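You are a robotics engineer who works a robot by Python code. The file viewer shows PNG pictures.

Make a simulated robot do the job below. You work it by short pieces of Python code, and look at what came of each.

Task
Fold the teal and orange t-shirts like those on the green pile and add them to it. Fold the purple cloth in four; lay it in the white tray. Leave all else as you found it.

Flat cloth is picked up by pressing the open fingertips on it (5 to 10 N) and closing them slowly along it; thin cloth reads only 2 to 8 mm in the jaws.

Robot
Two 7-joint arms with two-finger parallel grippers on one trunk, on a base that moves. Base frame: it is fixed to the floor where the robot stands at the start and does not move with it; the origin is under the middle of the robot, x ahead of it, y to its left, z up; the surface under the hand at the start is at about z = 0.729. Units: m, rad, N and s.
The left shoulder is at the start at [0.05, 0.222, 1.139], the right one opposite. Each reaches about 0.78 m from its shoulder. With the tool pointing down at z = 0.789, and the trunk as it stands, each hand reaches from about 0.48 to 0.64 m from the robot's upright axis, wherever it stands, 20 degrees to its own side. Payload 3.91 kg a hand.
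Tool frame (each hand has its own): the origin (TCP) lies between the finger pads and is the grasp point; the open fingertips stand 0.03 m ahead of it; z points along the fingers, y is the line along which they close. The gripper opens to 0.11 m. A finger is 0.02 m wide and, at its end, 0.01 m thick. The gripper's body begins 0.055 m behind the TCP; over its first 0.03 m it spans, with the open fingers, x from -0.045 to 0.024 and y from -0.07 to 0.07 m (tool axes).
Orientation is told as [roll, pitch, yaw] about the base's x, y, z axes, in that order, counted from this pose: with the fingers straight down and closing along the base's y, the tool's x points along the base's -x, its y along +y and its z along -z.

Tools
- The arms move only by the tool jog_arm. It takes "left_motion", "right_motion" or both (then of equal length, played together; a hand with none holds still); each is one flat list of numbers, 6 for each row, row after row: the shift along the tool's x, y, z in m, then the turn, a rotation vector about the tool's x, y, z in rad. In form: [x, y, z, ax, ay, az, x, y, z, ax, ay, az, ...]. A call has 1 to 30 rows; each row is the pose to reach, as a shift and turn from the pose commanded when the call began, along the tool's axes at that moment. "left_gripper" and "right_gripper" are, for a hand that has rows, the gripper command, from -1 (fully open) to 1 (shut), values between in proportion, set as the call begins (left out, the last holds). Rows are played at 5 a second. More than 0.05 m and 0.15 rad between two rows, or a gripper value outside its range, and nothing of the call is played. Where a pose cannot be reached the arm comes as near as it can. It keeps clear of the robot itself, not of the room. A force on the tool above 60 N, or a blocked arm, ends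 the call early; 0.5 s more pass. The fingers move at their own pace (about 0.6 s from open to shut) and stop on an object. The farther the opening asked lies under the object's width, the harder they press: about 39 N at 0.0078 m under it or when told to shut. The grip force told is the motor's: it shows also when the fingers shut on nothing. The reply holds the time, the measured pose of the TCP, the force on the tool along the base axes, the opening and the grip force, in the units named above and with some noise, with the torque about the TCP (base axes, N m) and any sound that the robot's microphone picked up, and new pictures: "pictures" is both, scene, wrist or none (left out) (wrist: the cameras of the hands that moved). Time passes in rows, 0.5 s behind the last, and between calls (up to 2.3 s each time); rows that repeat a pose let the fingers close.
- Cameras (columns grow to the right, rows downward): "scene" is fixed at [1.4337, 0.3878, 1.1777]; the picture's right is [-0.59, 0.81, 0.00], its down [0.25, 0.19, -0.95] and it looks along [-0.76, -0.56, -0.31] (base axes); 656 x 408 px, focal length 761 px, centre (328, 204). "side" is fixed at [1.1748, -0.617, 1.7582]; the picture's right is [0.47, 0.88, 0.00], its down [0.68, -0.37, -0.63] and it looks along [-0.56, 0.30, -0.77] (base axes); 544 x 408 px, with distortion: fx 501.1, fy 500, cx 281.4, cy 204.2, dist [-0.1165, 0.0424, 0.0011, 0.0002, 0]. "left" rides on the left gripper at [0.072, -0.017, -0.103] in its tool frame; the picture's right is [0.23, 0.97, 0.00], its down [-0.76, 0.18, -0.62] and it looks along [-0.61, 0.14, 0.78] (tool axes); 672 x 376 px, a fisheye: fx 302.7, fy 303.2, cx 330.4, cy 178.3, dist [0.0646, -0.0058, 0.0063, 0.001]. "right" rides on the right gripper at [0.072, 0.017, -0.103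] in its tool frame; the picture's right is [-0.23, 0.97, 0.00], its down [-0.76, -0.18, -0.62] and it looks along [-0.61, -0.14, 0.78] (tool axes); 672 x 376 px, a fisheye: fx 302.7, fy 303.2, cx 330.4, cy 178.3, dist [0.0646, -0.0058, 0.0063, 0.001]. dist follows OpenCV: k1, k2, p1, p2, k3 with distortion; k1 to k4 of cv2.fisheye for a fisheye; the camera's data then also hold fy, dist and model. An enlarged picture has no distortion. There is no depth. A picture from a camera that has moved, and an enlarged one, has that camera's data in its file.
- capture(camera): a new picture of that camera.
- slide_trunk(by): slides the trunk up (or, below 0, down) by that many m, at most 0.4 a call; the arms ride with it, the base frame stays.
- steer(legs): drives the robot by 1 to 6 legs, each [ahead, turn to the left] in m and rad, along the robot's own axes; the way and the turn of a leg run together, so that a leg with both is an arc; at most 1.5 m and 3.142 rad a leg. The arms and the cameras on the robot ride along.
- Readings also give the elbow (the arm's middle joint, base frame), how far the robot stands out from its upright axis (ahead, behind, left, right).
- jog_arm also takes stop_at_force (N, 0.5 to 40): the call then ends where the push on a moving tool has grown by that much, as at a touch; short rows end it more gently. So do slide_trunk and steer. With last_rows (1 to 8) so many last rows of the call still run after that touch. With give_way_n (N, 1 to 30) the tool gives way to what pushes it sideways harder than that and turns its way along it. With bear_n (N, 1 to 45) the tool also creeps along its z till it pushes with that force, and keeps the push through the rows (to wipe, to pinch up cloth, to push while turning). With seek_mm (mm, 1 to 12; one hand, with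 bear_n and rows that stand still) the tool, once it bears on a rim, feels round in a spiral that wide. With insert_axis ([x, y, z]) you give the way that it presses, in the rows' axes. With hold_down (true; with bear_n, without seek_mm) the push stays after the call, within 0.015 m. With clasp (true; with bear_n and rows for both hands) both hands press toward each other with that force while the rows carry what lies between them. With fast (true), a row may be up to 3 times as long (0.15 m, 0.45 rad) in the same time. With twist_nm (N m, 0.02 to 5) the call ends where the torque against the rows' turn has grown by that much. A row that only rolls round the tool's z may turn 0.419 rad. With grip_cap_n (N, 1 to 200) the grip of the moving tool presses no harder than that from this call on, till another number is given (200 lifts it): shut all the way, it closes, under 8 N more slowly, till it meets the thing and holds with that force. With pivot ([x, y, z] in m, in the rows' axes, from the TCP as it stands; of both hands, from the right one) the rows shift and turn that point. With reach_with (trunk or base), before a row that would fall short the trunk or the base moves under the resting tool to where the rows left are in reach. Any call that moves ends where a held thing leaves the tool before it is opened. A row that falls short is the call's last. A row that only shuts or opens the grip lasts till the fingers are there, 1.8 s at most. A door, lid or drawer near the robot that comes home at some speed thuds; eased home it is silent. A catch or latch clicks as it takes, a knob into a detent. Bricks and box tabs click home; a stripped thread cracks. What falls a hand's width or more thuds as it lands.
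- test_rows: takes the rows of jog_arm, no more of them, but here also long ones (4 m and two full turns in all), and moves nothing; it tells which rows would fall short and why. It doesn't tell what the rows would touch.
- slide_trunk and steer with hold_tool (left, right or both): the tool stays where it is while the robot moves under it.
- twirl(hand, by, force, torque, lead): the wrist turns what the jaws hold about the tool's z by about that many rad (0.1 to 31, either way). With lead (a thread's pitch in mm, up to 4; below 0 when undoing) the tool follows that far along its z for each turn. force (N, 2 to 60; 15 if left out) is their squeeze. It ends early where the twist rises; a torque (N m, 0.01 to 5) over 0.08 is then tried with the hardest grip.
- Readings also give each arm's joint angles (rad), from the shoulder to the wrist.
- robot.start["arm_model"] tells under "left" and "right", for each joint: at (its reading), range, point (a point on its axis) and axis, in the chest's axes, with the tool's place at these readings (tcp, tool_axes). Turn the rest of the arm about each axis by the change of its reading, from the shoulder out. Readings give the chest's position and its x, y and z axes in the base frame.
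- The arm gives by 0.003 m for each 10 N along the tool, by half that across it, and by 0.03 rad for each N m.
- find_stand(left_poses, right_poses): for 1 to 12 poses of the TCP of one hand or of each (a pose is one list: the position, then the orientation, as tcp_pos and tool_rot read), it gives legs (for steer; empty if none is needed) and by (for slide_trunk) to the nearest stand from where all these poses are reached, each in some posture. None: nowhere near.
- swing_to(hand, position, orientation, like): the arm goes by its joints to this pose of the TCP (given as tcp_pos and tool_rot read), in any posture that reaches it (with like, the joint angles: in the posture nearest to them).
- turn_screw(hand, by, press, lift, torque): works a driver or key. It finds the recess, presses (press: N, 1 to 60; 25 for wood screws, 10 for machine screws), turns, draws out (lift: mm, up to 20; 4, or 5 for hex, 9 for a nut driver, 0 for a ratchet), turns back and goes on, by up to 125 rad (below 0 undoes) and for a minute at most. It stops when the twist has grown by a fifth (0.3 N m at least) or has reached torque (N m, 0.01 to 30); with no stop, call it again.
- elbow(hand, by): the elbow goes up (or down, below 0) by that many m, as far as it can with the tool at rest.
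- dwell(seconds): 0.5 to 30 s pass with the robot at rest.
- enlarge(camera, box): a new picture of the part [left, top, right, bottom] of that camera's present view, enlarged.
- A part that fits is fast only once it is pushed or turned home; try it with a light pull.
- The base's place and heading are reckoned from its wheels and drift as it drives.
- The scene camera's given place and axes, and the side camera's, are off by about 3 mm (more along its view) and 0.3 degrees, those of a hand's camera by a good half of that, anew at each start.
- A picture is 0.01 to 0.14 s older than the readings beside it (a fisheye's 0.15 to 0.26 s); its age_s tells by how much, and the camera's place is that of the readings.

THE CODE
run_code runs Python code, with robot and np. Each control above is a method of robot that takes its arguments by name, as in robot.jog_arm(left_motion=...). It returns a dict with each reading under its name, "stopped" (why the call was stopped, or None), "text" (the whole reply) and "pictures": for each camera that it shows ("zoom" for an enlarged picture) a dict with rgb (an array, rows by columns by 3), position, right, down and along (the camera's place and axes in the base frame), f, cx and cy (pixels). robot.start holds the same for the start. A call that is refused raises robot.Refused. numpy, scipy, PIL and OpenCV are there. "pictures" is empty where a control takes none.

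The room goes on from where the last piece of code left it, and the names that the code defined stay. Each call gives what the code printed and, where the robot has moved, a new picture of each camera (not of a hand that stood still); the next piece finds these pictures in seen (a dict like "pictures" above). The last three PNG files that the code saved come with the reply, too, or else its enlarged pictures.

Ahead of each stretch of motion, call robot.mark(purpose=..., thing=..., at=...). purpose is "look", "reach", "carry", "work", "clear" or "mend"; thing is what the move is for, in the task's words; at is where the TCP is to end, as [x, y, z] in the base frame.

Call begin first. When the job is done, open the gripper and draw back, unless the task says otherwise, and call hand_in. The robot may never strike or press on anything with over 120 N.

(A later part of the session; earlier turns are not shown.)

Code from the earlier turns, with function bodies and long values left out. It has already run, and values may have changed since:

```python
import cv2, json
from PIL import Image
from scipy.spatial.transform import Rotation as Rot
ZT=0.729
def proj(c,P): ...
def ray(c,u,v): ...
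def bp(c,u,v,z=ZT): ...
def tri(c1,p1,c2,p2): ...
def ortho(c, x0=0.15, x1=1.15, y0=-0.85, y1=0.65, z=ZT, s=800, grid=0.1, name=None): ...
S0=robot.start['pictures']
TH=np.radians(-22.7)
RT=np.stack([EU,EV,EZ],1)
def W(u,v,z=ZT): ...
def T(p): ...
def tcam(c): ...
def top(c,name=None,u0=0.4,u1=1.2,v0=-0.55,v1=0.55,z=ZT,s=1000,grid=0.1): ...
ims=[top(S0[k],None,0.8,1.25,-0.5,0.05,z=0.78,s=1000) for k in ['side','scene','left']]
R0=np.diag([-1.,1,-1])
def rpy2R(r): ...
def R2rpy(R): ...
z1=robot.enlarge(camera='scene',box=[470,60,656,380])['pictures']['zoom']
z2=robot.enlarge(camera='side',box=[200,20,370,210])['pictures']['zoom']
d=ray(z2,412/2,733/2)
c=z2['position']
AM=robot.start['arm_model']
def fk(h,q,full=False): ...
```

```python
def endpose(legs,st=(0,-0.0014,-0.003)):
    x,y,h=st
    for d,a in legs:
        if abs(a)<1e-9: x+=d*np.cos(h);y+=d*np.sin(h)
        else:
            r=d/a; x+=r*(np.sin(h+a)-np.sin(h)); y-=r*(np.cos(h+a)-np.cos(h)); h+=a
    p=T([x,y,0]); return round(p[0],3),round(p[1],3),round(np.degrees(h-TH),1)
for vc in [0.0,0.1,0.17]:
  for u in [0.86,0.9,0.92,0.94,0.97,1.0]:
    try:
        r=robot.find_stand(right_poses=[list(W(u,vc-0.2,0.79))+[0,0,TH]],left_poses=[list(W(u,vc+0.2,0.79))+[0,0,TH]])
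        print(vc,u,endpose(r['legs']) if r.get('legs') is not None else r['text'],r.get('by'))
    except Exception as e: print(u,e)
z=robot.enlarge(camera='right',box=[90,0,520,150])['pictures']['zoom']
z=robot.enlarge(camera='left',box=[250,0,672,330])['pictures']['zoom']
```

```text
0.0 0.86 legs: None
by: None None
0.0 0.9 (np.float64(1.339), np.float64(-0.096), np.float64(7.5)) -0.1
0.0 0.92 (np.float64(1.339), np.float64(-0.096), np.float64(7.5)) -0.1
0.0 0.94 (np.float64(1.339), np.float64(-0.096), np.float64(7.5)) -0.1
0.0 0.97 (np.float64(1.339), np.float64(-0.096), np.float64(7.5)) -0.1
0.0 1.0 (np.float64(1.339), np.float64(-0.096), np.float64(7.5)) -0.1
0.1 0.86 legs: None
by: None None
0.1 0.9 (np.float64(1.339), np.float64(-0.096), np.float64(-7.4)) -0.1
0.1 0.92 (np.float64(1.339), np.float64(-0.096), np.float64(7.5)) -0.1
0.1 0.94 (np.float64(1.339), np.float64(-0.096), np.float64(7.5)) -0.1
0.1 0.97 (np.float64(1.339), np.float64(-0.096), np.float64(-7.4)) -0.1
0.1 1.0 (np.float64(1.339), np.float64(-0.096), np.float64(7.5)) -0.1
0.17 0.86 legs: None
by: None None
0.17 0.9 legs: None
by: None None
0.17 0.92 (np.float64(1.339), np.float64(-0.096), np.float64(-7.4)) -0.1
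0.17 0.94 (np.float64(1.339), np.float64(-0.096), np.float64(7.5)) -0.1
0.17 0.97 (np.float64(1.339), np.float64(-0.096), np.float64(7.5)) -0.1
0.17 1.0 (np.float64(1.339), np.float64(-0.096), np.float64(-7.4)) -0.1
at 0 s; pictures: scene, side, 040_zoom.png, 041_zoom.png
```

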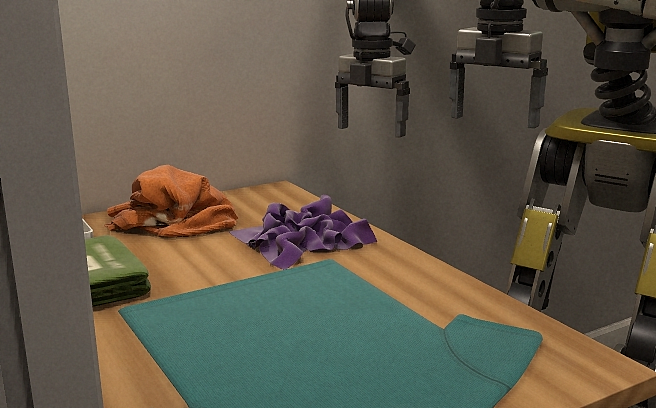

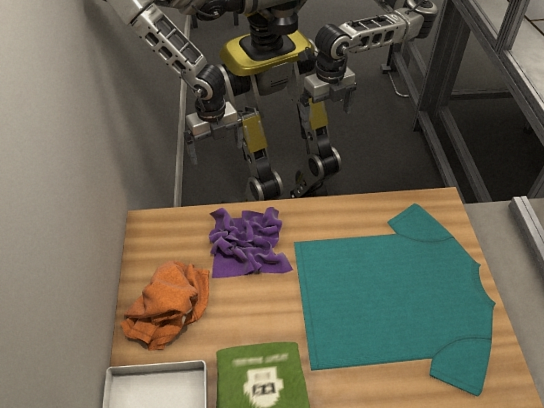

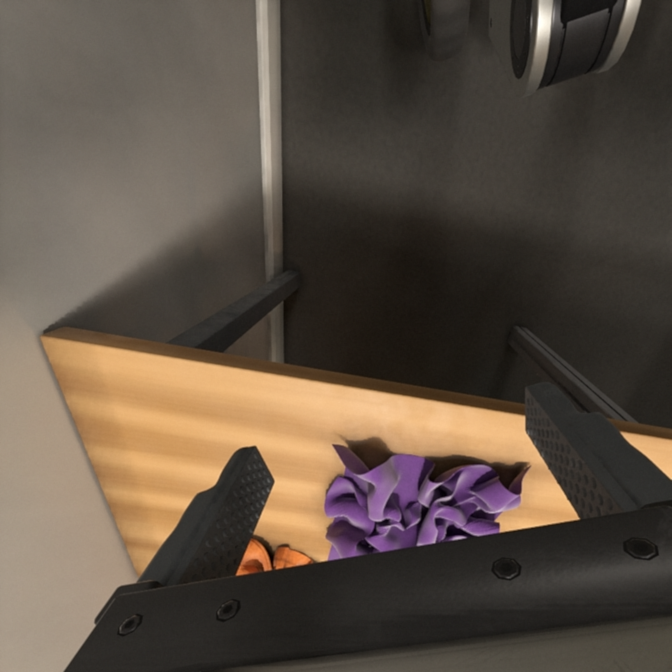

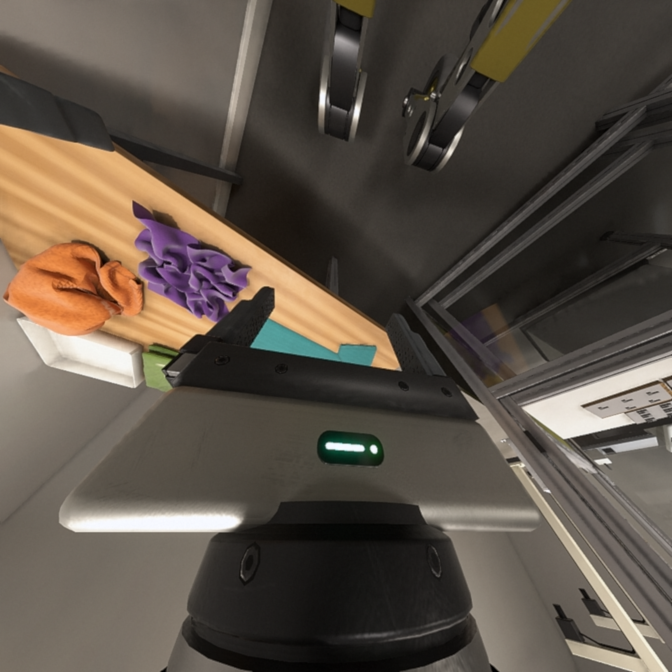

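```python
zl=z
zr=robot.enlarge(camera='right',box=[90,0,520,150])['pictures']['zoom']
print('legs',T(bp(zr,293,277,0)),T(bp(zr,518,335,0)),T(bp(zl,235,180,0)),T(bp(zl,333,262,0)))
print('wall base',T(bp(zr,284,100,0)),T(bp(zr,284,340,0)))
print('knee R',tri(zr,(575,75),zl,(340,128)), tri(zl,(343,110),z2,(470/2,705/2)))
print('knee L',tri(zl,(432,150),z2,(735/2,612/2)))
print('table edge underside', [T(bp(zr,400,375,z)) for z in [0.729,0.71,0.70]],T(bp(zr,400,390)))
zs=robot.enlarge(camera='side',box=[330,0,544,260])['pictures']['zoom']
Image.fromarray(zs['rgb']).resize((zs['rgb'].shape[1]*2,zs['rgb'].shape[0]*2),Image.LANCZOS).save('a.png')
zl2=robot.enlarge(camera='left',box=[430,0,672,376])['pictures']['zoom']
Image.fromarray(zl2['rgb']).resize((1000,1000),Image.LANCZOS).save('b.png')
top(S0['side'],'c.png',-0.8,1.2,-0.7,1.0,z=0,s=500)
```

```text
legs [ 0.51326717 -0.41010436  0.        ] [0.54669012 0.17763392 0.        ] [ 0.52771709 -0.42657085  0.        ] [0.5509191  0.17737173 0.        ]
wall base [ 0.22150259 -0.42774428  0.        ] [ 0.66369121 -0.43343097  0.        ]
knee R (array([ 0.17877645, -0.11685254,  0.47452809]), np.float64(0.013997992215873674)) (array([ 0.14386821, -0.11480895,  0.46937014]), np.float64(0.0006022969432664722))
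knee L (array([0.1518006 , 0.12757665, 0.46523532]), np.float64(0.011239887626077185))
table edge underside [array([ 0.44942905, -0.1763452 ,  0.729     ]), array([ 0.45606388, -0.17463647,  0.71      ]), array([ 0.45955589, -0.17373714,  0.7       ])] [ 0.46141532 -0.17407837  0.729     ]
at 0 s; pictures: a.png, b.png, c.png
```

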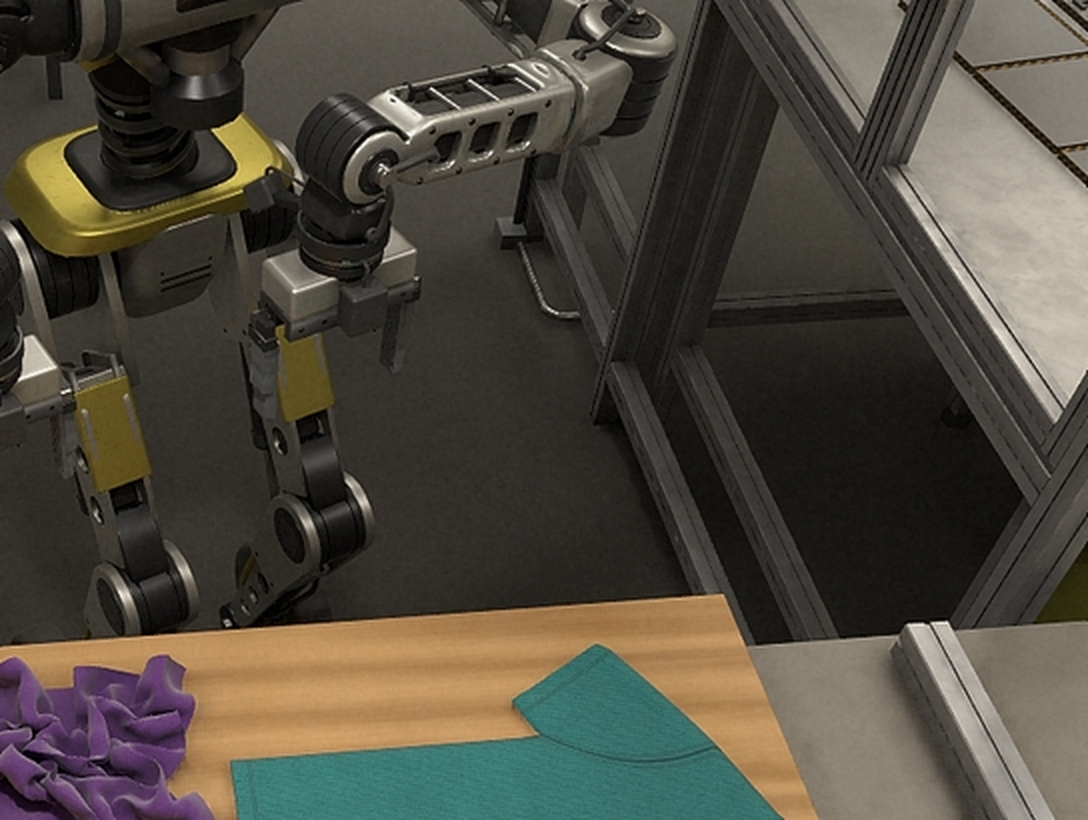

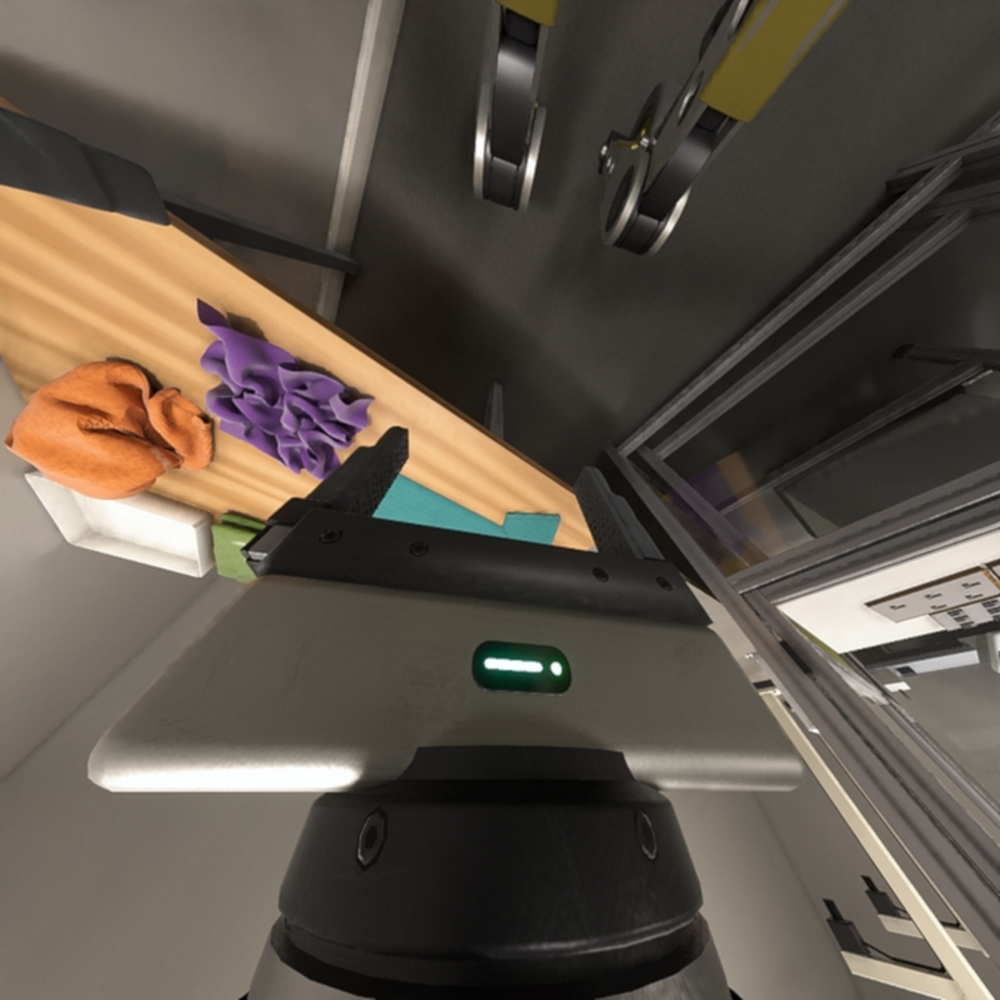

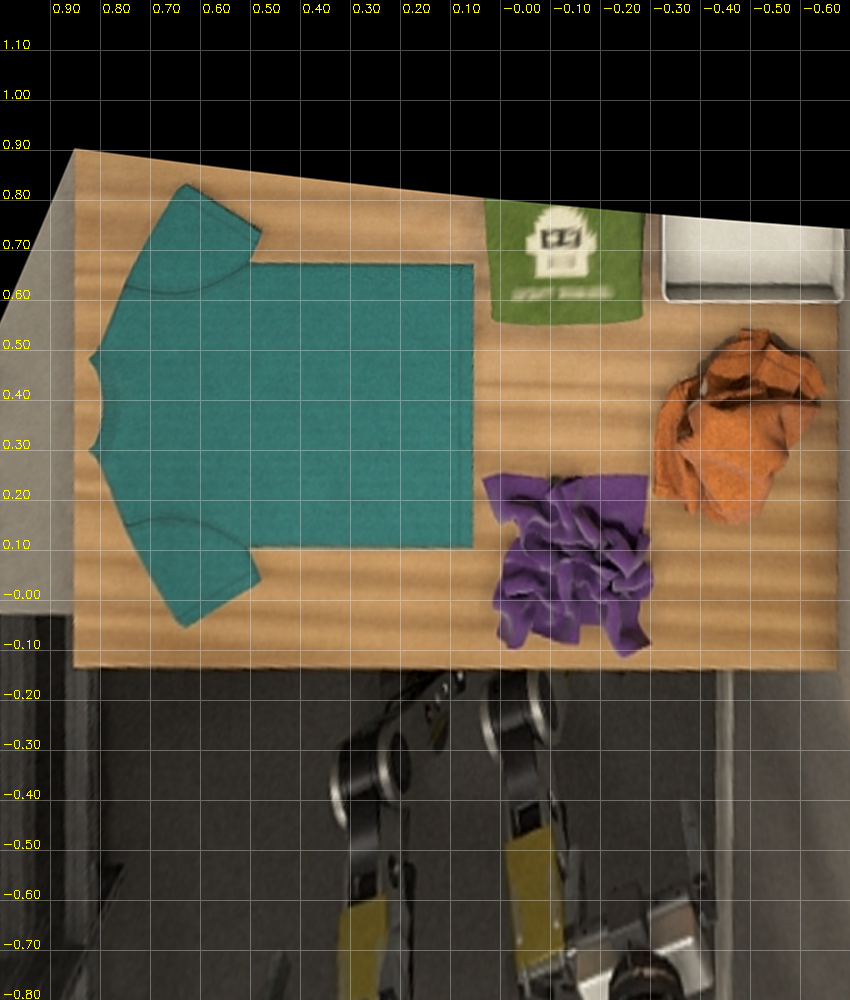

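```python
za=robot.enlarge(camera='right',box=[400,20,540,130])['pictures']['zoom']
zb=robot.enlarge(camera='left',box=[280,20,380,120])['pictures']['zoom']
def draw(c,pts,gain=1,col=(255,0,0),im=None):
    if im is None: im=np.clip(c['rgb'].astype(float)*gain,0,255).astype(np.uint8).copy()
    for p in proj(c,np.array(pts)): cv2.circle(im,(int(round(p[0])),int(round(p[1]))),2,col,-1)
    return im
pts=[W(0.548,0.177,z) for z in np.arange(0,0.72,0.05)]
Image.fromarray(np.hstack([draw(za,pts,2.2),draw(zb,pts,2.2)])).save('a.png')
```

```text
at 0 s; pictures: a.png
```

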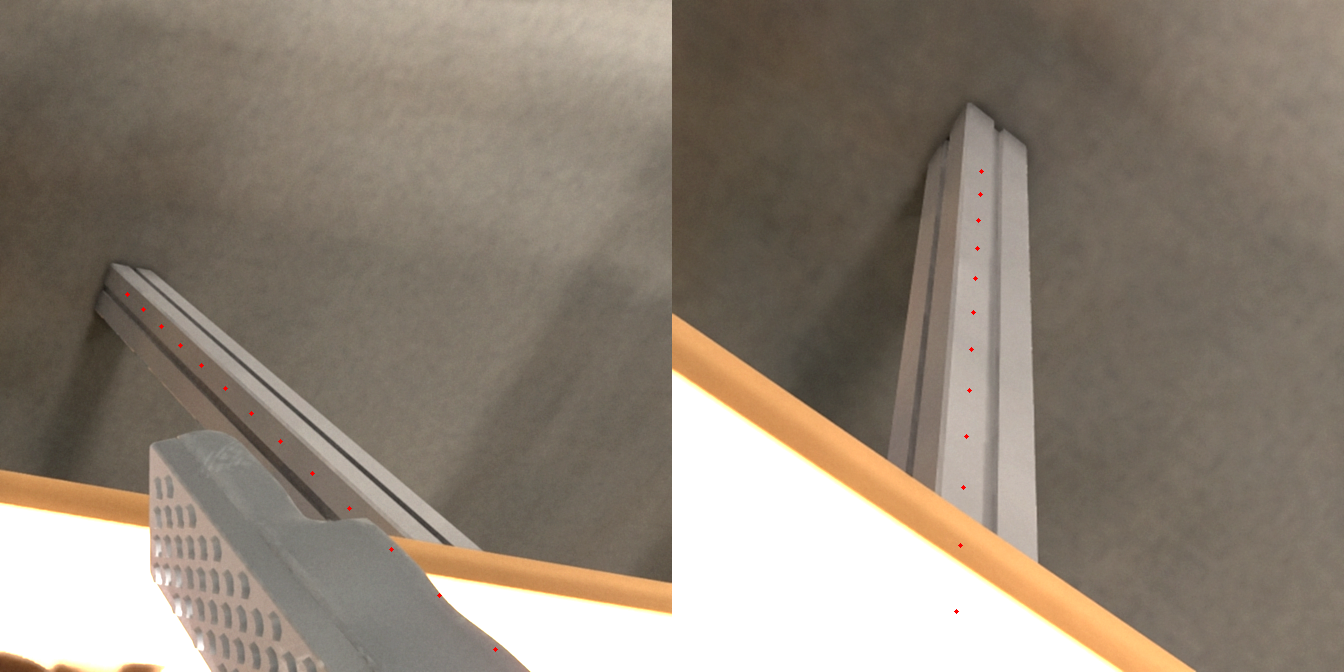

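```python
print(T(bp(zb,298,103,0)),T(bp(zb,355,148,0)),T(bp(zb,256,162,0)),T(bp(za,112,263,0)),T(bp(za,150,269,0)))
from scipy.optimize import least_squares
from scipy.spatial.transform import Slerp
ST=dict(robot.start)
def upd(r):
    global ST
    for k,v in r.items():
        if k not in('pictures',): ST[k]=v
    return r
def ori(yaw=0,tilt=0,tdir=0):
    """table frame, degrees. yaw 0: closing along v, camera toward robot. fingers lean by tilt toward direction tdir (0=+u, 90=+v)"""
    ax=np.array([np.sin(np.radians(tdir)),-np.cos(np.radians(tdir)),0])
    return Rot.from_rotvec(ax*np.radians(tilt)).as_matrix()@Rot.from_euler('z',yaw,degrees=True).as_matrix()@R0
def tip(p,R): return np.array(p,float)-0.03*R[:,2]   # TCP for a fingertip point
def cur(h): return T(ST[h+'_tcp_pos']), RT.T@rpy2R(ST[h+'_tool_rot'])
def chest():
    return T(ST['chest position']), RT.T@np.array(ST['chest axes']).T
def mkchest(u,v,z=1.139,hd=0): return np.array([u,v,z]),Rot.from_euler('z',hd,degrees=True).as_matrix()
def ik(h,p,R,ch,q0,w=0.01):
    cp,cR=ch; pl=cR.T@(p-cp); Rl=cR.T@R; rg=np.array(AM[h]['range'])
    q0=np.clip(q0,rg[:,0]+1e-3,rg[:,1]-1e-3)
    def f(q):
        P,Rt=fk(h,q); return np.r_[(P-pl)*5,Rot.from_matrix(Rt@Rl.T).as_rotvec(),w*(q-q0)]
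    s=least_squares(f,q0,bounds=(rg[:,0],rg[:,1]))
    e=f(s.x); P,Rt,pts,_=fk(h,s.x,True)
    return s.x,np.linalg.norm(e[:3])/5,np.linalg.norm(e[3:6]),cp+cR@pts[3]
np.set_printoptions(precision=3,suppress=True,linewidth=160)
qL=np.array([0.7,0.9,-1.2,1.6,1.2,-1.2,0]);qR=np.array([0.7,0.9,-1.2,1.6,1.2,-1.2,0])
for ch in [mkchest(0.25,0.177),mkchest(0.30,0.177),mkchest(0.34,0.177,1.079)]:
    print(ch[0])
    for h,p,R in [('left',(0.53,0.30,ZT),ori(-90)),('left',(0.85,0.30,ZT+.01),ori(-90)),('right',(0.615,0.01,ZT),ori(90)),('right',(0.77,0.01,ZT),ori(90)),('left',(1.015,0.32,ZT),ori(0,30)),('right',(0.94,0.01,ZT),ori(90))]:
        print(h,p,*ik(h,tip(p,R),R,ch,qL if h=='left' else qR))
```

```text
[0.52376072 0.15248021 0.        ] [0.52376343 0.19091761 0.        ] [0.56172857 0.15071837 0.        ] [0.52607295 0.15377239 0.        ] [0.52506961 0.18904464 0.        ]
[0.25  0.177 1.139]
left (0.53, 0.3, 0.729) [ 0.799  0.723 -1.481  2.148  0.857 -1.524 -0.156] 9.493831410544349e-06 8.310422791663788e-05 [0.471 0.581 0.976]
left (0.85, 0.3, 0.739) [ 1.218 -0.053 -1.272  0.248  1.178 -1.302 -1.27 ] 0.0006027022431893236 0.0027469571152930064 [0.58  0.364 1.042]
right (0.615, 0.01, 0.729) [ 0.886  0.774 -1.396  1.906  1.012 -1.435 -0.444] 2.4685157736006206e-06 5.012570208279797e-05 [ 0.478 -0.239  0.998]
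right (0.77, 0.01, 0.729) [ 1.066  0.455 -1.349  1.173  1.158 -1.387 -0.866] 2.968691734536912e-05 0.00018137734046774136 [ 0.544 -0.159  1.009]
left (1.015, 0.32, 0.729) [ 1.173 -0.054 -1.257  0.137  1.014 -0.593  0.3  ] 0.0478728097083734 0.12048437685121408 [0.575 0.364 1.03 ]
right (0.94, 0.01, 0.729) [ 1.236 -0.018 -1.215  0.138  1.152 -1.089 -1.411] 0.04813333695340347 0.19960984770303702 [ 0.583 -0.021  1.048]
[0.3   0.177 1.139]
left (0.53, 0.3, 0.729) [ 0.718  0.748 -1.528  2.284  0.746 -1.566 -0.047] 1.437421075591108e-05 0.00011692477107288704 [0.503 0.587 0.965]
left (0.85, 0.3, 0.739) [ 1.125  0.265 -1.348  0.937  1.166 -1.395 -0.911] 4.954108278793428e-05 0.0002677062269634602 [0.616 0.458 1.017]
right (0.615, 0.01, 0.729) [ 0.818  0.841 -1.418  2.081  0.935 -1.45  -0.33 ] 6.19505777360479e-06 5.735851999154376e-05 [ 0.508 -0.254  0.995]
right (0.77, 0.01, 0.729) [ 1.011  0.582 -1.365  1.453  1.123 -1.406 -0.711] 1.4707162121336135e-05 0.00011190415408172374 [ 0.572 -0.192  1.005]
left (1.015, 0.32, 0.729) [ 1.167 -0.064 -1.285  0.141  1.037 -0.675  0.313] 0.011295152777202163 0.03204310612931217 [0.624 0.361 1.028]
right (0.94, 0.01, 0.729) [ 1.227 -0.023 -1.237  0.14   1.179 -1.19  -1.406] 0.01995298582405417 0.08706564113168887 [ 0.632 -0.019  1.045]
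[0.34  0.177 1.079]
left (0.53, 0.3, 0.729) [ 0.768  0.733 -1.515  2.513  0.829 -1.749  0.125] 0.0024358007015378913 0.009332703045110318 [0.554 0.584 0.911]
left (0.85, 0.3, 0.739) [ 1.165  0.43  -1.326  1.329  1.198 -1.546 -0.712] 2.1142692000289863e-05 0.00014783146531815905 [0.648 0.506 0.973]
right (0.615, 0.01, 0.729) [ 0.854  0.915 -1.362  2.339  1.008 -1.595 -0.2  ] 1.119965984561813e-05 7.154515993157003e-05 [ 0.541 -0.269  0.953]
right (0.77, 0.01, 0.729) [ 1.047  0.703 -1.316  1.753  1.168 -1.547 -0.567] 6.631705685215204e-06 7.564338630109363e-05 [ 0.6   -0.223  0.964]
left (1.015, 0.32, 0.729) [ 1.103  0.263 -1.174  0.899  0.745 -1.053  0.663] 3.044222293090527e-05 0.0001505629266833014 [0.654 0.459 0.954]
right (0.94, 0.01, 0.729) [ 1.25   0.21  -1.286  0.65   1.212 -1.447 -1.153] 0.00010049376038179543 0.000512005187368553 [ 0.672 -0.088  0.991]
at 0 s; pictures: none, as the robot has not moved
```

```python
def simlegs(legs,st,n=20):
    x,y,h=st; out=[(x,y,h)]
    for d,a in legs:
        for i in range(n):
            x+=d/n*np.cos(h+a/n/2);y+=d/n*np.sin(h+a/n/2);h+=a/n; out.append((x,y,h))
    return np.array(out)
def basep():
    x,y,h=ST['robot x, y, heading']; p=T([x,y,0]); return p[0],p[1],h-TH
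b0=basep();print(b0)
def f(z):
    d1,a1,d2=z; e=simlegs([(d1,a1),(d2,-b0[2]-a1)],b0)[-1]; return [e[0]-0.29,e[1]-0.171,0.1*(d1-0.6*d2)]
z=least_squares(f,[0.15,0.3,0.2]).x
legs=[[z[0],z[1]],[z[2],-b0[2]-z[1]]];print(legs)
P=simlegs(legs,b0)
ev=P[:,1]+0.147*np.sin(P[:,2])-0.457*np.cos(P[:,2]); print('right elbow v',ev[::4])
print('left elbow v',(P[:,1]+0.347*np.sin(P[:,2])+0.209*np.cos(P[:,2]))[::4])
robot.mark(purpose='reach',thing='teal t-shirt',at=list(W(0.61,-0.17,0.905)))
r=upd(robot.steer(legs=[[float(a),float(b)] for a,b in legs]));print(r['text']);print(basep())
```

```text
(np.float64(0.000540268459254046), np.float64(-0.001291553325238745), np.float64(0.3931897402027128))
[[np.float64(0.13033078028676628), np.float64(0.5310791170568913)], [np.float64(0.21721796714460823), np.float64(-0.9242688572596041)]]
right elbow v [-0.367 -0.321 -0.268 -0.21  -0.148 -0.08  -0.129 -0.175 -0.218 -0.255 -0.286]
left elbow v [0.325 0.36  0.393 0.424 0.454 0.48  0.498 0.496 0.475 0.436 0.38 ]
t: 8.0
left_tcp_pos: [0.6511, -0.0688, 0.9699]
left_tool_rot: [0.0, 0.0, -0.148]
left_ft_force: [-1.4, 0.0, 2.2]
left_ft_torque: [-0.01, 0.0, -0.07]
left_width: 0.11
left_grasp_force: 0.1
left_joint angles: [1.491, 0.023, -1.412, 1.501, 1.48, -1.721, 1.466]
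left_elbow: [0.644, 0.217, 1.118]
right_tcp_pos: [0.5334, -0.3207, 0.9047]
right_tool_rot: [0.002, 0.0, -0.146]
right_ft_force: [-0.4, 0.6, -0.2]
right_ft_torque: [-0.17, -0.02, 0.01]
right_width: 0.11
right_grasp_force: 0.0
right_joint angles: [-0.447, 2.236, -0.047, 2.222, 1.801, -0.784, 0.695]
right_elbow: [0.347, -0.412, 1.295]
trunk travel left (down, up): [-0.381, 0.101]
robot x, y, heading: [0.2685, 0.0625, -0.145]
stands out: [0.44, 0.29, 0.29, 0.53]
chest position: [0.2692, 0.0616, 1.1391]
chest axes: [[0.9889, -0.1485, 0.0], [0.1485, 0.9889, 0.0], [0.0, 0.0, 1.0]]
stops so far: 1
stopped in leg 2: the robot was blocked (the scanner: something stands in the base's way); the commanded pose is now the measured one
(np.float64(0.22358234937373225), np.float64(0.16127440295509496), np.float64(0.2511897402027128))
at 8 s; pictures: scene, right, left, side
```

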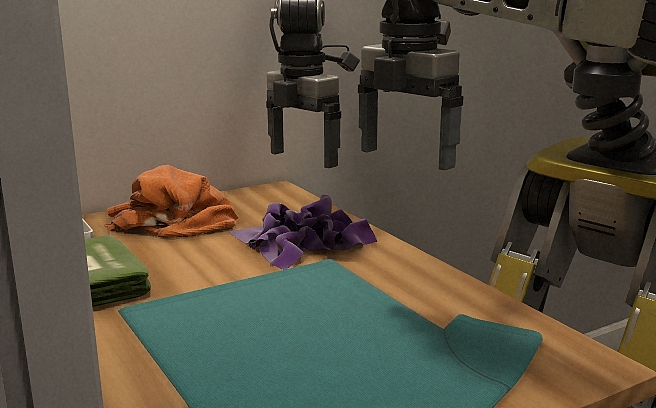

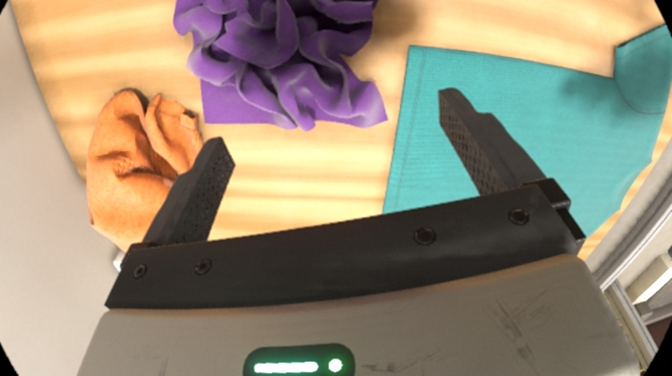

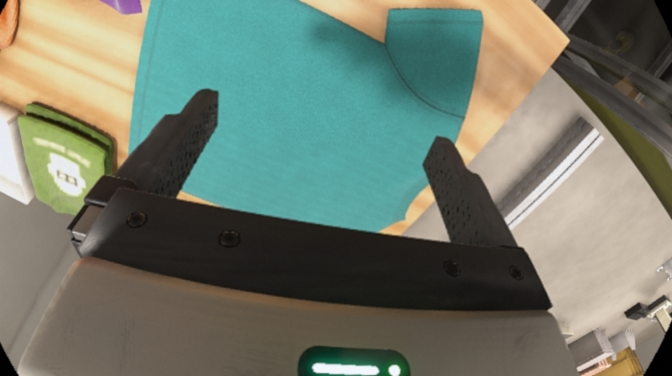

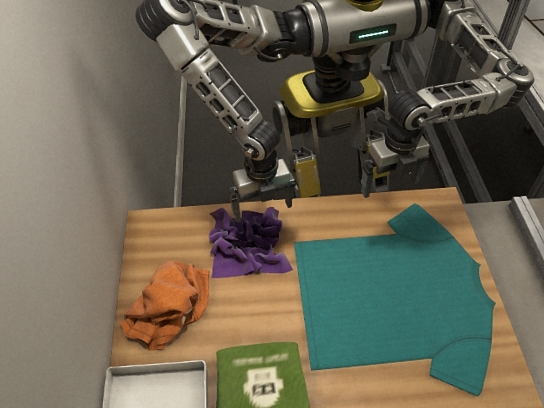

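```python
a=top(seen['left'],None,0.45,1.2,-0.5,0.5,s=700);b=top(seen['right'],None,0.45,1.2,-0.5,0.5,s=700)
Image.fromarray(np.hstack([a,b])).save('a.png')
def zoom_at(cam,p,half,c=None):
    c=c or robot.capture(camera=cam)['pictures'][cam]
    u,v=proj(c,W(*p)); H,Wd=c['rgb'].shape[:2]
    box=[int(max(0,u-half)),int(max(0,v-half)),int(min(Wd,u+half)),int(min(H,v+half))]
    return robot.enlarge(camera=cam,box=box)['pictures']['zoom']
zz=[zoom_at('left',(1.0,-0.12,0.76),70),zoom_at('right',(0.61,-0.016,ZT),40)]
Image.fromarray(np.hstack([z['rgb'] for z in zz])).save('b.png')
zz=[zoom_at('scene',(0.55,0.28,ZT),55),zoom_at('scene',(0.9,-0.016,ZT),40)]
Image.fromarray(np.hstack([z['rgb'] for z in zz])).save('c.png')
```

```text
at 8 s; pictures: a.png, b.png, c.png
```

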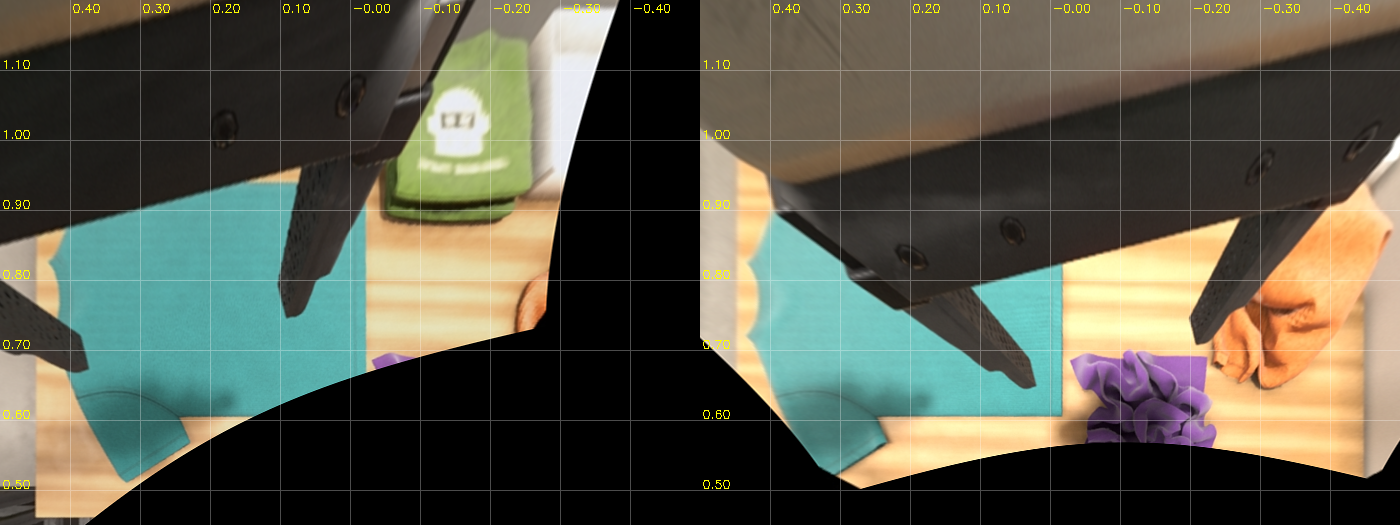

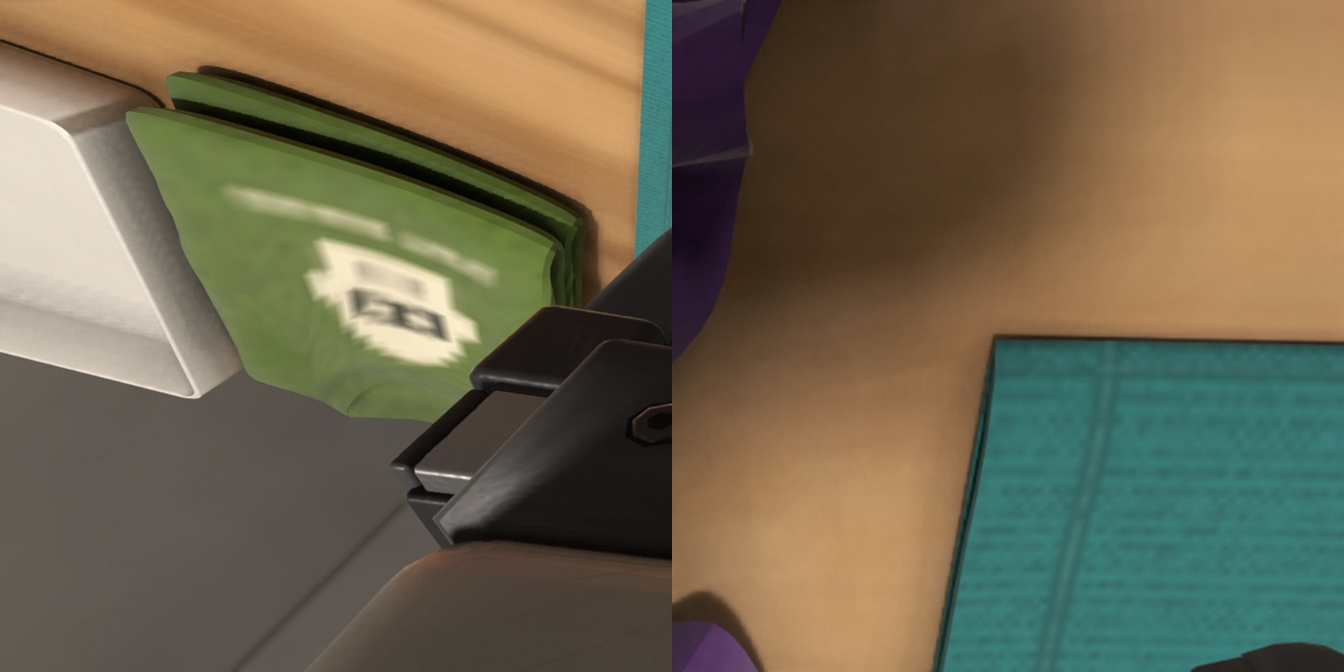

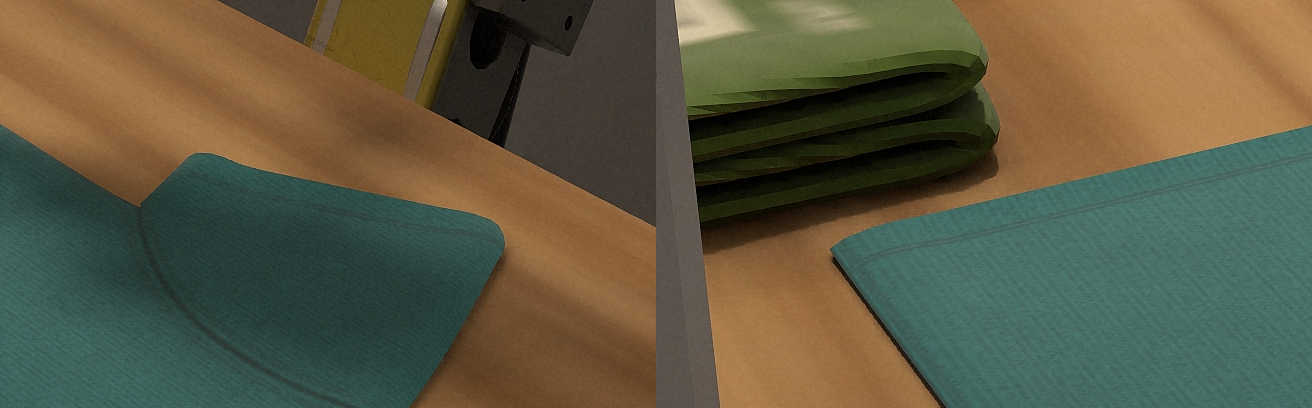

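```python
from scipy.interpolate import PchipInterpolator
def G(w): return float(np.clip(1-2*w/0.11,-1,1))
def tipof(h):
    p,R=cur(h); return p+0.03*R[:,2]
def plan(L=None,Rr=None,step=0.045,astep=0.14,ease=True,hold=0,knots=None):
    """waypoints: (fingertip point in table frame, R or None). returns rows and poses per hand"""
    H={h:w for h,w in (('left',L),('right',Rr)) if w}
    n=max(len(w) for w in H.values()); PP={};RR={}
    for h,w in H.items():
        p0,Q=cur(h); P=[tipof(h)];Rs=[Q]
        for p,R in w: P.append(np.array(p,float)); Rs.append(Rs[-1] if R is None else R)
        while len(P)<n+1: P.append(P[-1]);Rs.append(Rs[-1])
        PP[h]=np.array(P);RR[h]=Rot.from_matrix(np.array(Rs))
    if knots is None:
        d=np.max([np.maximum(np.linalg.norm(np.diff(PP[h],axis=0),axis=1)/step,(RR[h][:-1].inv()*RR[h][1:]).magnitude()/astep) for h in H],0)+1e-3
        knots=np.r_[0,np.cumsum(d)]
    s=np.linspace(0,knots[-1],600); D={}
    for h in H:
        R=Slerp(knots,RR[h])(np.clip(s,0,knots[-1])); P=PchipInterpolator(knots,PP[h])(s)-0.03*R.as_matrix()[:,:,2]; D[h]=(P,R)
    ds=np.max([np.maximum(np.linalg.norm(np.diff(P,axis=0),axis=1)/step,(R[:-1].inv()*R[1:]).magnitude()/astep) for P,R in D.values()],0)+1e-9
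    c=np.r_[0,np.cumsum(ds)]; tot=c[-1]
    m=int(np.ceil(tot+(1.0 if ease else 0))); m=max(m,1)
    wv=np.ones(m)
    if ease and m>=3: wv[0]=wv[-1]=0.5
    idx=np.clip(np.searchsorted(c,np.cumsum(wv)/wv.sum()*tot-1e-9),0,599); idx=list(idx)+[599]*hold
    out={};poses={}
    for h in H:
        p0,Q=cur(h);P,R=D[h]
        out[h]=np.array([np.r_[Q.T@(P[i]-p0),(Rot.from_matrix(Q).inv()*R[i]).as_rotvec()] for i in idx]); poses[h]=[(P[i],R[i].as_matrix()) for i in idx]
    return out,poses
def brief(r=None):
    for h in ('left','right'):
        print(h,'tip',tipof(h).round(4),'w',ST[h+'_width'],'F',T(ST[h+'_ft_force']).round(1),'elb',T(ST[h+'_elbow']),'q',np.array(ST[h+'_joint angles']).round(2))
    print('t',ST['t'],'chest',chest()[0],'hd %.1f'%np.degrees(basep()[2]))
    if r is not None:
        ex=[l for l in r['text'].split('\n') if not l.startswith(('t:','left_','right_','trunk','robot x','stands','chest','stops so'))]
        if ex: print('  >>',ex)
def test(L=None,Rr=None,**k):
    rows,_=plan(L,Rr,**k); print({h:len(v) for h,v in rows.items()},robot.test_rows(**{h+'_motion':[float(x) for x in v.ravel()] for h,v in rows.items()})['text'])
def go(L=None,Rr=None,gl=None,gr=None,step=0.045,astep=0.14,ease=True,hold=0,knots=None,quiet=False,check=True,**kw):
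    rows,_=plan(L,Rr,step,astep,ease,hold,knots)
    a={h+'_motion':[float(x) for x in v.ravel()] for h,v in rows.items()}
    if check and not kw.get('fast'):
        t=robot.test_rows(**a)['text']
        if 'short' in t: raise RuntimeError(t)
    if gl is not None: a['left_gripper']=G(gl)
    if gr is not None: a['right_gripper']=G(gr)
    r=upd(robot.jog_arm(**a,**kw))
    if not quiet: brief(r)
    return r
def still(hs,n=3,w=None,quiet=False,**kw):
    a={h+'_motion':[0.]*(6*n) for h in hs}
    if w is not None:
        for h in hs: a[h+'_gripper']=G(w[h] if isinstance(w,dict) else w)
    r=upd(robot.jog_arm(**a,**kw))
    if not quiet: brief(r)
    return r
def mark(purpose,thing,p): robot.mark(purpose=purpose,thing=thing,at=[float(x) for x in W(p[0],p[1],p[2]+0.03)])
def prerot(p,R,deg):
    c=chest()[0].copy();c[2]=0;Q=Rot.from_euler('z',deg,degrees=True).as_matrix(); return c+Q@(np.array(p)-c),Q@R
hd=np.degrees(basep()[2])
pl,Rl=prerot((0.542,0.313,0.83),ori(-90),hd)
pr,Rr_=prerot((0.633,0.005,0.85),ori(90),hd)
print(pl,pr)
test([(pl,Rl)])
q,e1,e2,el=ik('right',tip(pr,Rr_),Rr_,chest(),np.array([1.2,0.6,-1.5,1.8,1.3,-1.5,-0.4]));print(q,e1,e2,el)
q0=np.array(ST['right_joint angles']);cp,cR=chest()
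for s in np.linspace(0,1,11):
    P,Rt,pts,_=fk('right',q0+(q-q0)*s,True); print(round(s,1),cp+cR@P,cp+cR@pts[3],cp+cR@pts[5],cR@Rt[:,2])
```

```text
[0.494 0.387 0.83 ] [0.659 0.111 0.85 ]
{'left': 13} every row is in reach
[ 1.282  0.743 -1.449  1.906  1.346 -1.569 -0.425] 3.758493768718991e-06 7.391510146295825e-06 [ 0.59  -0.169  1.075]
0.0 [ 0.616 -0.09   0.905] [ 0.479 -0.246  1.295] [ 0.616 -0.09   1.095] [ 0.     0.001 -1.   ]
0.1 [ 0.621 -0.12   0.907] [ 0.447 -0.281  1.272] [ 0.616 -0.126  1.096] [ 0.026  0.031 -0.999]
0.2 [ 0.62  -0.136  0.898] [ 0.424 -0.307  1.237] [ 0.615 -0.151  1.087] [ 0.028  0.08  -0.996]
0.3 [ 0.619 -0.134  0.883] [ 0.412 -0.323  1.196] [ 0.616 -0.161  1.071] [ 0.014  0.141 -0.99 ]
0.4 [ 0.619 -0.116  0.865] [ 0.414 -0.328  1.152] [ 0.622 -0.155  1.051] [-0.014  0.203 -0.979]
0.5 [ 0.623 -0.085  0.851] [ 0.428 -0.322  1.11 ] [ 0.632 -0.133  1.034] [-0.051  0.252 -0.966]
0.6 [ 0.628 -0.046  0.842] [ 0.452 -0.306  1.077] [ 0.645 -0.098  1.024] [-0.091  0.275 -0.957]
0.7 [ 0.635 -0.002  0.841] [ 0.485 -0.281  1.055] [ 0.658 -0.052  1.023] [-0.121  0.261 -0.958]
0.8 [0.642 0.041 0.848] [ 0.522 -0.249  1.047] [0.666 0.001 1.032] [-0.127  0.208 -0.97 ]
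0.9 [0.649 0.079 0.861] [ 0.559 -0.211  1.054] [0.667 0.057 1.049] [-0.09   0.118 -0.989]
1.0 [0.659 0.111 0.88 ] [ 0.59  -0.169  1.075] [0.659 0.111 1.07 ] [-0. -0. -1.]
at 8 s; pictures: scene, side
```

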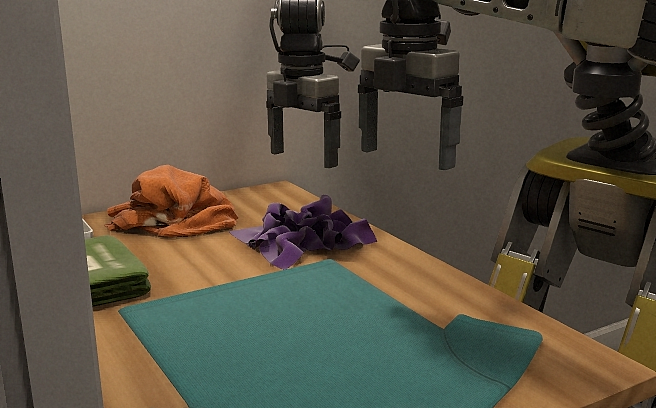

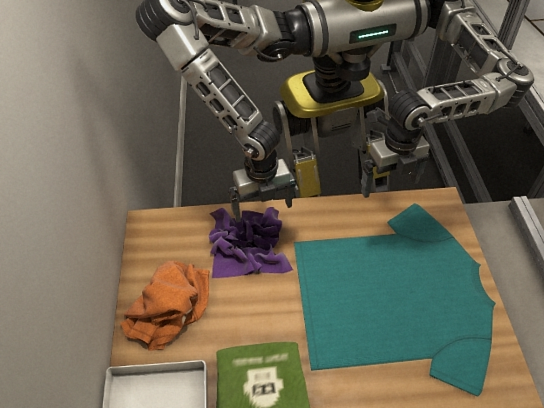

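```python
mark('reach','teal t-shirt',(0.542,0.313,ZT))
go([(pl,Rl)],gl=0.04)
pr[2]=0.86
mark('reach','teal t-shirt',(0.633,0.005,ZT))
r=upd(robot.swing_to(hand='right',position=[float(x) for x in RT@tip(pr,Rr_)],orientation=[float(x) for x in R2rpy(RT@Rr_)],like=[float(x) for x in q]));brief(r)
r=upd(robot.steer(legs=[[0.0,float(-basep()[2])]]));brief(r)
```

```text
left tip [0.494 0.387 0.83 ] w 0.04 F [ 0.1  2.1 -0.7] elb [0.363 0.644 1.082] q [ 1.3   0.86 -1.63  2.25  1.27 -1.48 -0.16]
right tip [ 0.616 -0.09   0.875] w 0.11 F [-0.2  0.6 -0.2] elb [ 0.478 -0.247  1.295] q [-0.44  2.24 -0.05  2.22  1.8  -0.78  0.69]
t 11.1 chest [0.225 0.161 1.139] hd 14.4
  >> ["left joints allow a turn about the tool's z of: [2.793, -3.316]"]
left tip [0.494 0.387 0.83 ] w 0.04 F [-0.8  2.2 -0.5] elb [0.363 0.643 1.082] q [ 1.3   0.86 -1.63  2.24  1.27 -1.48 -0.15]
right tip [0.659 0.111 0.86 ] w 0.11 F [-0.9 -1.2 -0.1] elb [ 0.59  -0.168  1.074] q [ 1.28  0.74 -1.41  1.91  1.35 -1.61 -0.42]
t 14.8 chest [0.225 0.161 1.139] hd 14.4
left tip [0.542 0.313 0.83 ] w 0.04 F [0.5 1.6 0.7] elb [0.48  0.592 1.082] q [ 1.3   0.85 -1.63  2.25  1.26 -1.48 -0.15]
right tip [0.632 0.004 0.86 ] w 0.11 F [-1.1 -0.9  0. ] elb [ 0.496 -0.25   1.074] q [ 1.27  0.74 -1.41  1.92  1.35 -1.61 -0.42]
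t 16.2 chest [0.225 0.161 1.139] hd -0.0
at 16 s; pictures: scene, right, left, side
```

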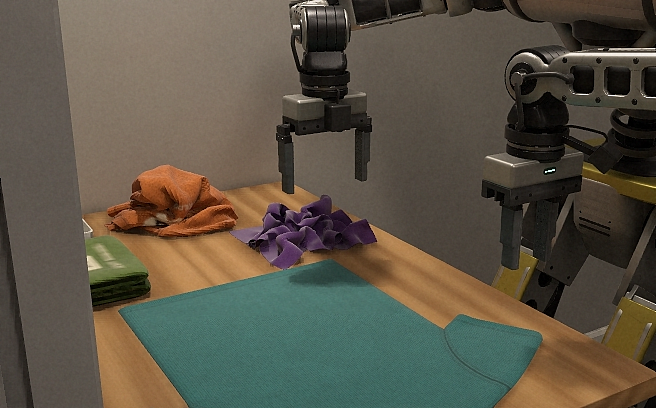

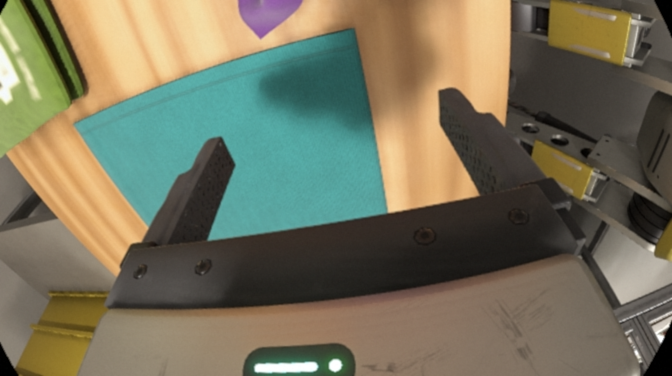

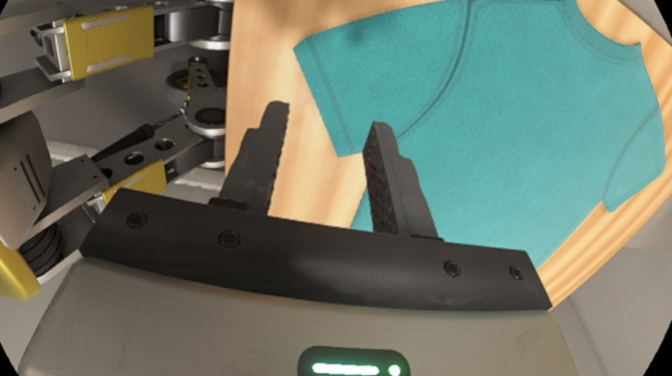

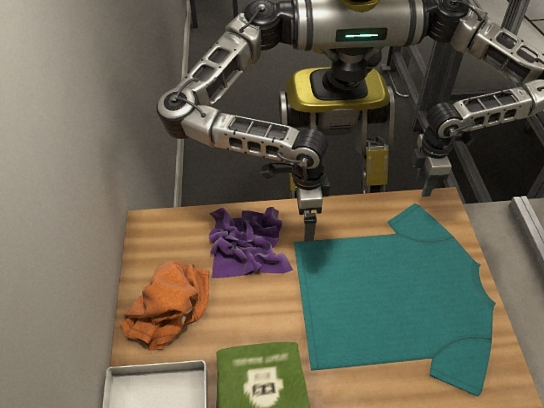

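```python
print('hem near',T(bp(seen['right'],354,29,0.732)),'hem far',T(bp(seen['right'],74,124,0.732)))
print('sleeve tip',T(bp(seen['left'],293,48,0.734)),'cuff',T(bp(seen['left'],338,156,0.734)), 'collar',T(bp(seen['left'],640,43,0.732)))
a=top(seen['left'],None,0.45,1.15,-0.25,0.55,s=850,z=0.732);b=top(seen['right'],None,0.45,1.15,-0.25,0.55,s=850,z=0.732)
Image.fromarray(np.hstack([a,b])).save('a.png')
# bench upright on the left, from start pictures
print('bench foot',T(bp(zs,600/2,420/2,0)))
d=ray(zs,1050/2,470/2);d2=T(d);c=T(zs['position'])
for v in [0.7,0.75,0.8,0.85]: print(c+d2*(v-c[1])/d2[1])
```

```text
hem near [ 0.608 -0.015  0.732] hem far [ 0.941 -0.014  0.732]
sleeve tip [0.51  0.323 0.734] cuff [0.567 0.234 0.734] collar [0.825 0.437 0.732]
bench foot [-0.536  0.77   0.   ]
[0.473 0.7   0.861]
[0.421 0.75  0.807]
[0.369 0.8   0.752]
[0.317 0.85  0.697]
at 16 s; pictures: a.png
```

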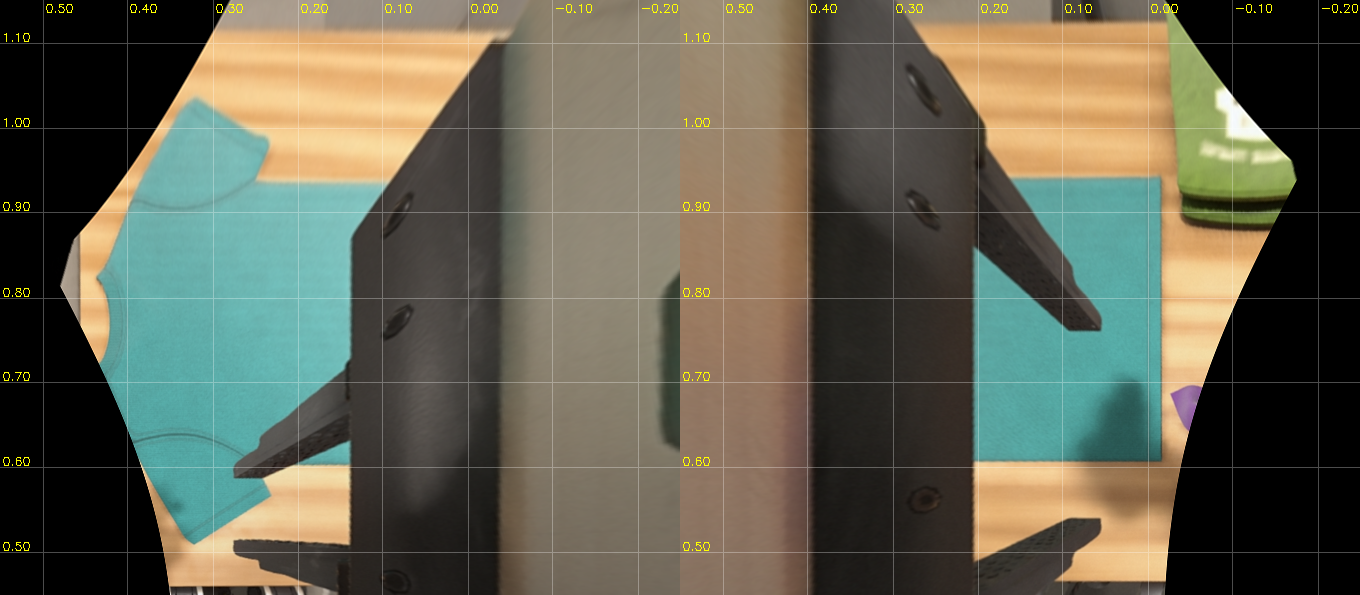

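```python
mark('reach','teal t-shirt',(0.543,0.319,ZT))
go([((0.543,0.319,ZT+0.012),ori(-90))],[((0.635,0.008,ZT+0.012),ori(90))],gl=0.04,gr=0.04)
r=still(['left','right'],n=6,bear_n=8)
```

```text
left tip [0.543 0.319 0.74 ] w 0.04 F [0.3 1.2 0.1] elb [0.472 0.585 1.042] q [ 1.12  0.82 -1.74  2.09  1.04 -1.32 -0.2 ]
right tip [0.635 0.007 0.741] w 0.04 F [-0.9 -0.4 -0.5] elb [ 0.488 -0.234  1.022] q [ 1.07  0.68 -1.51  1.74  1.14 -1.38 -0.49]
t 17.3 chest [0.225 0.161 1.139] hd -0.0
  >> ["left joints allow a turn about the tool's z of: [3.142, -4.014]", "right joints allow a turn about the tool's z of: [4.363, -2.618]"]
left tip [0.543 0.318 0.731] w 0.04 F [0.6 3.6 9.9] elb [0.471 0.583 1.038] q [ 1.1   0.81 -1.74  2.07  1.03 -1.3  -0.2 ]
right tip [0.635 0.008 0.731] w 0.04 F [-3.1 -1.5  9.4] elb [ 0.487 -0.231  1.018] q [ 1.05  0.67 -1.52  1.71  1.12 -1.36 -0.5 ]
t 18.7 chest [0.223 0.161 1.139] hd -0.0
  >> ["left joints allow a turn about the tool's z of: [3.142, -4.189]", "right joints allow a turn about the tool's z of: [4.363, -2.618]"]
at 19 s; pictures: scene, right, left, side
```

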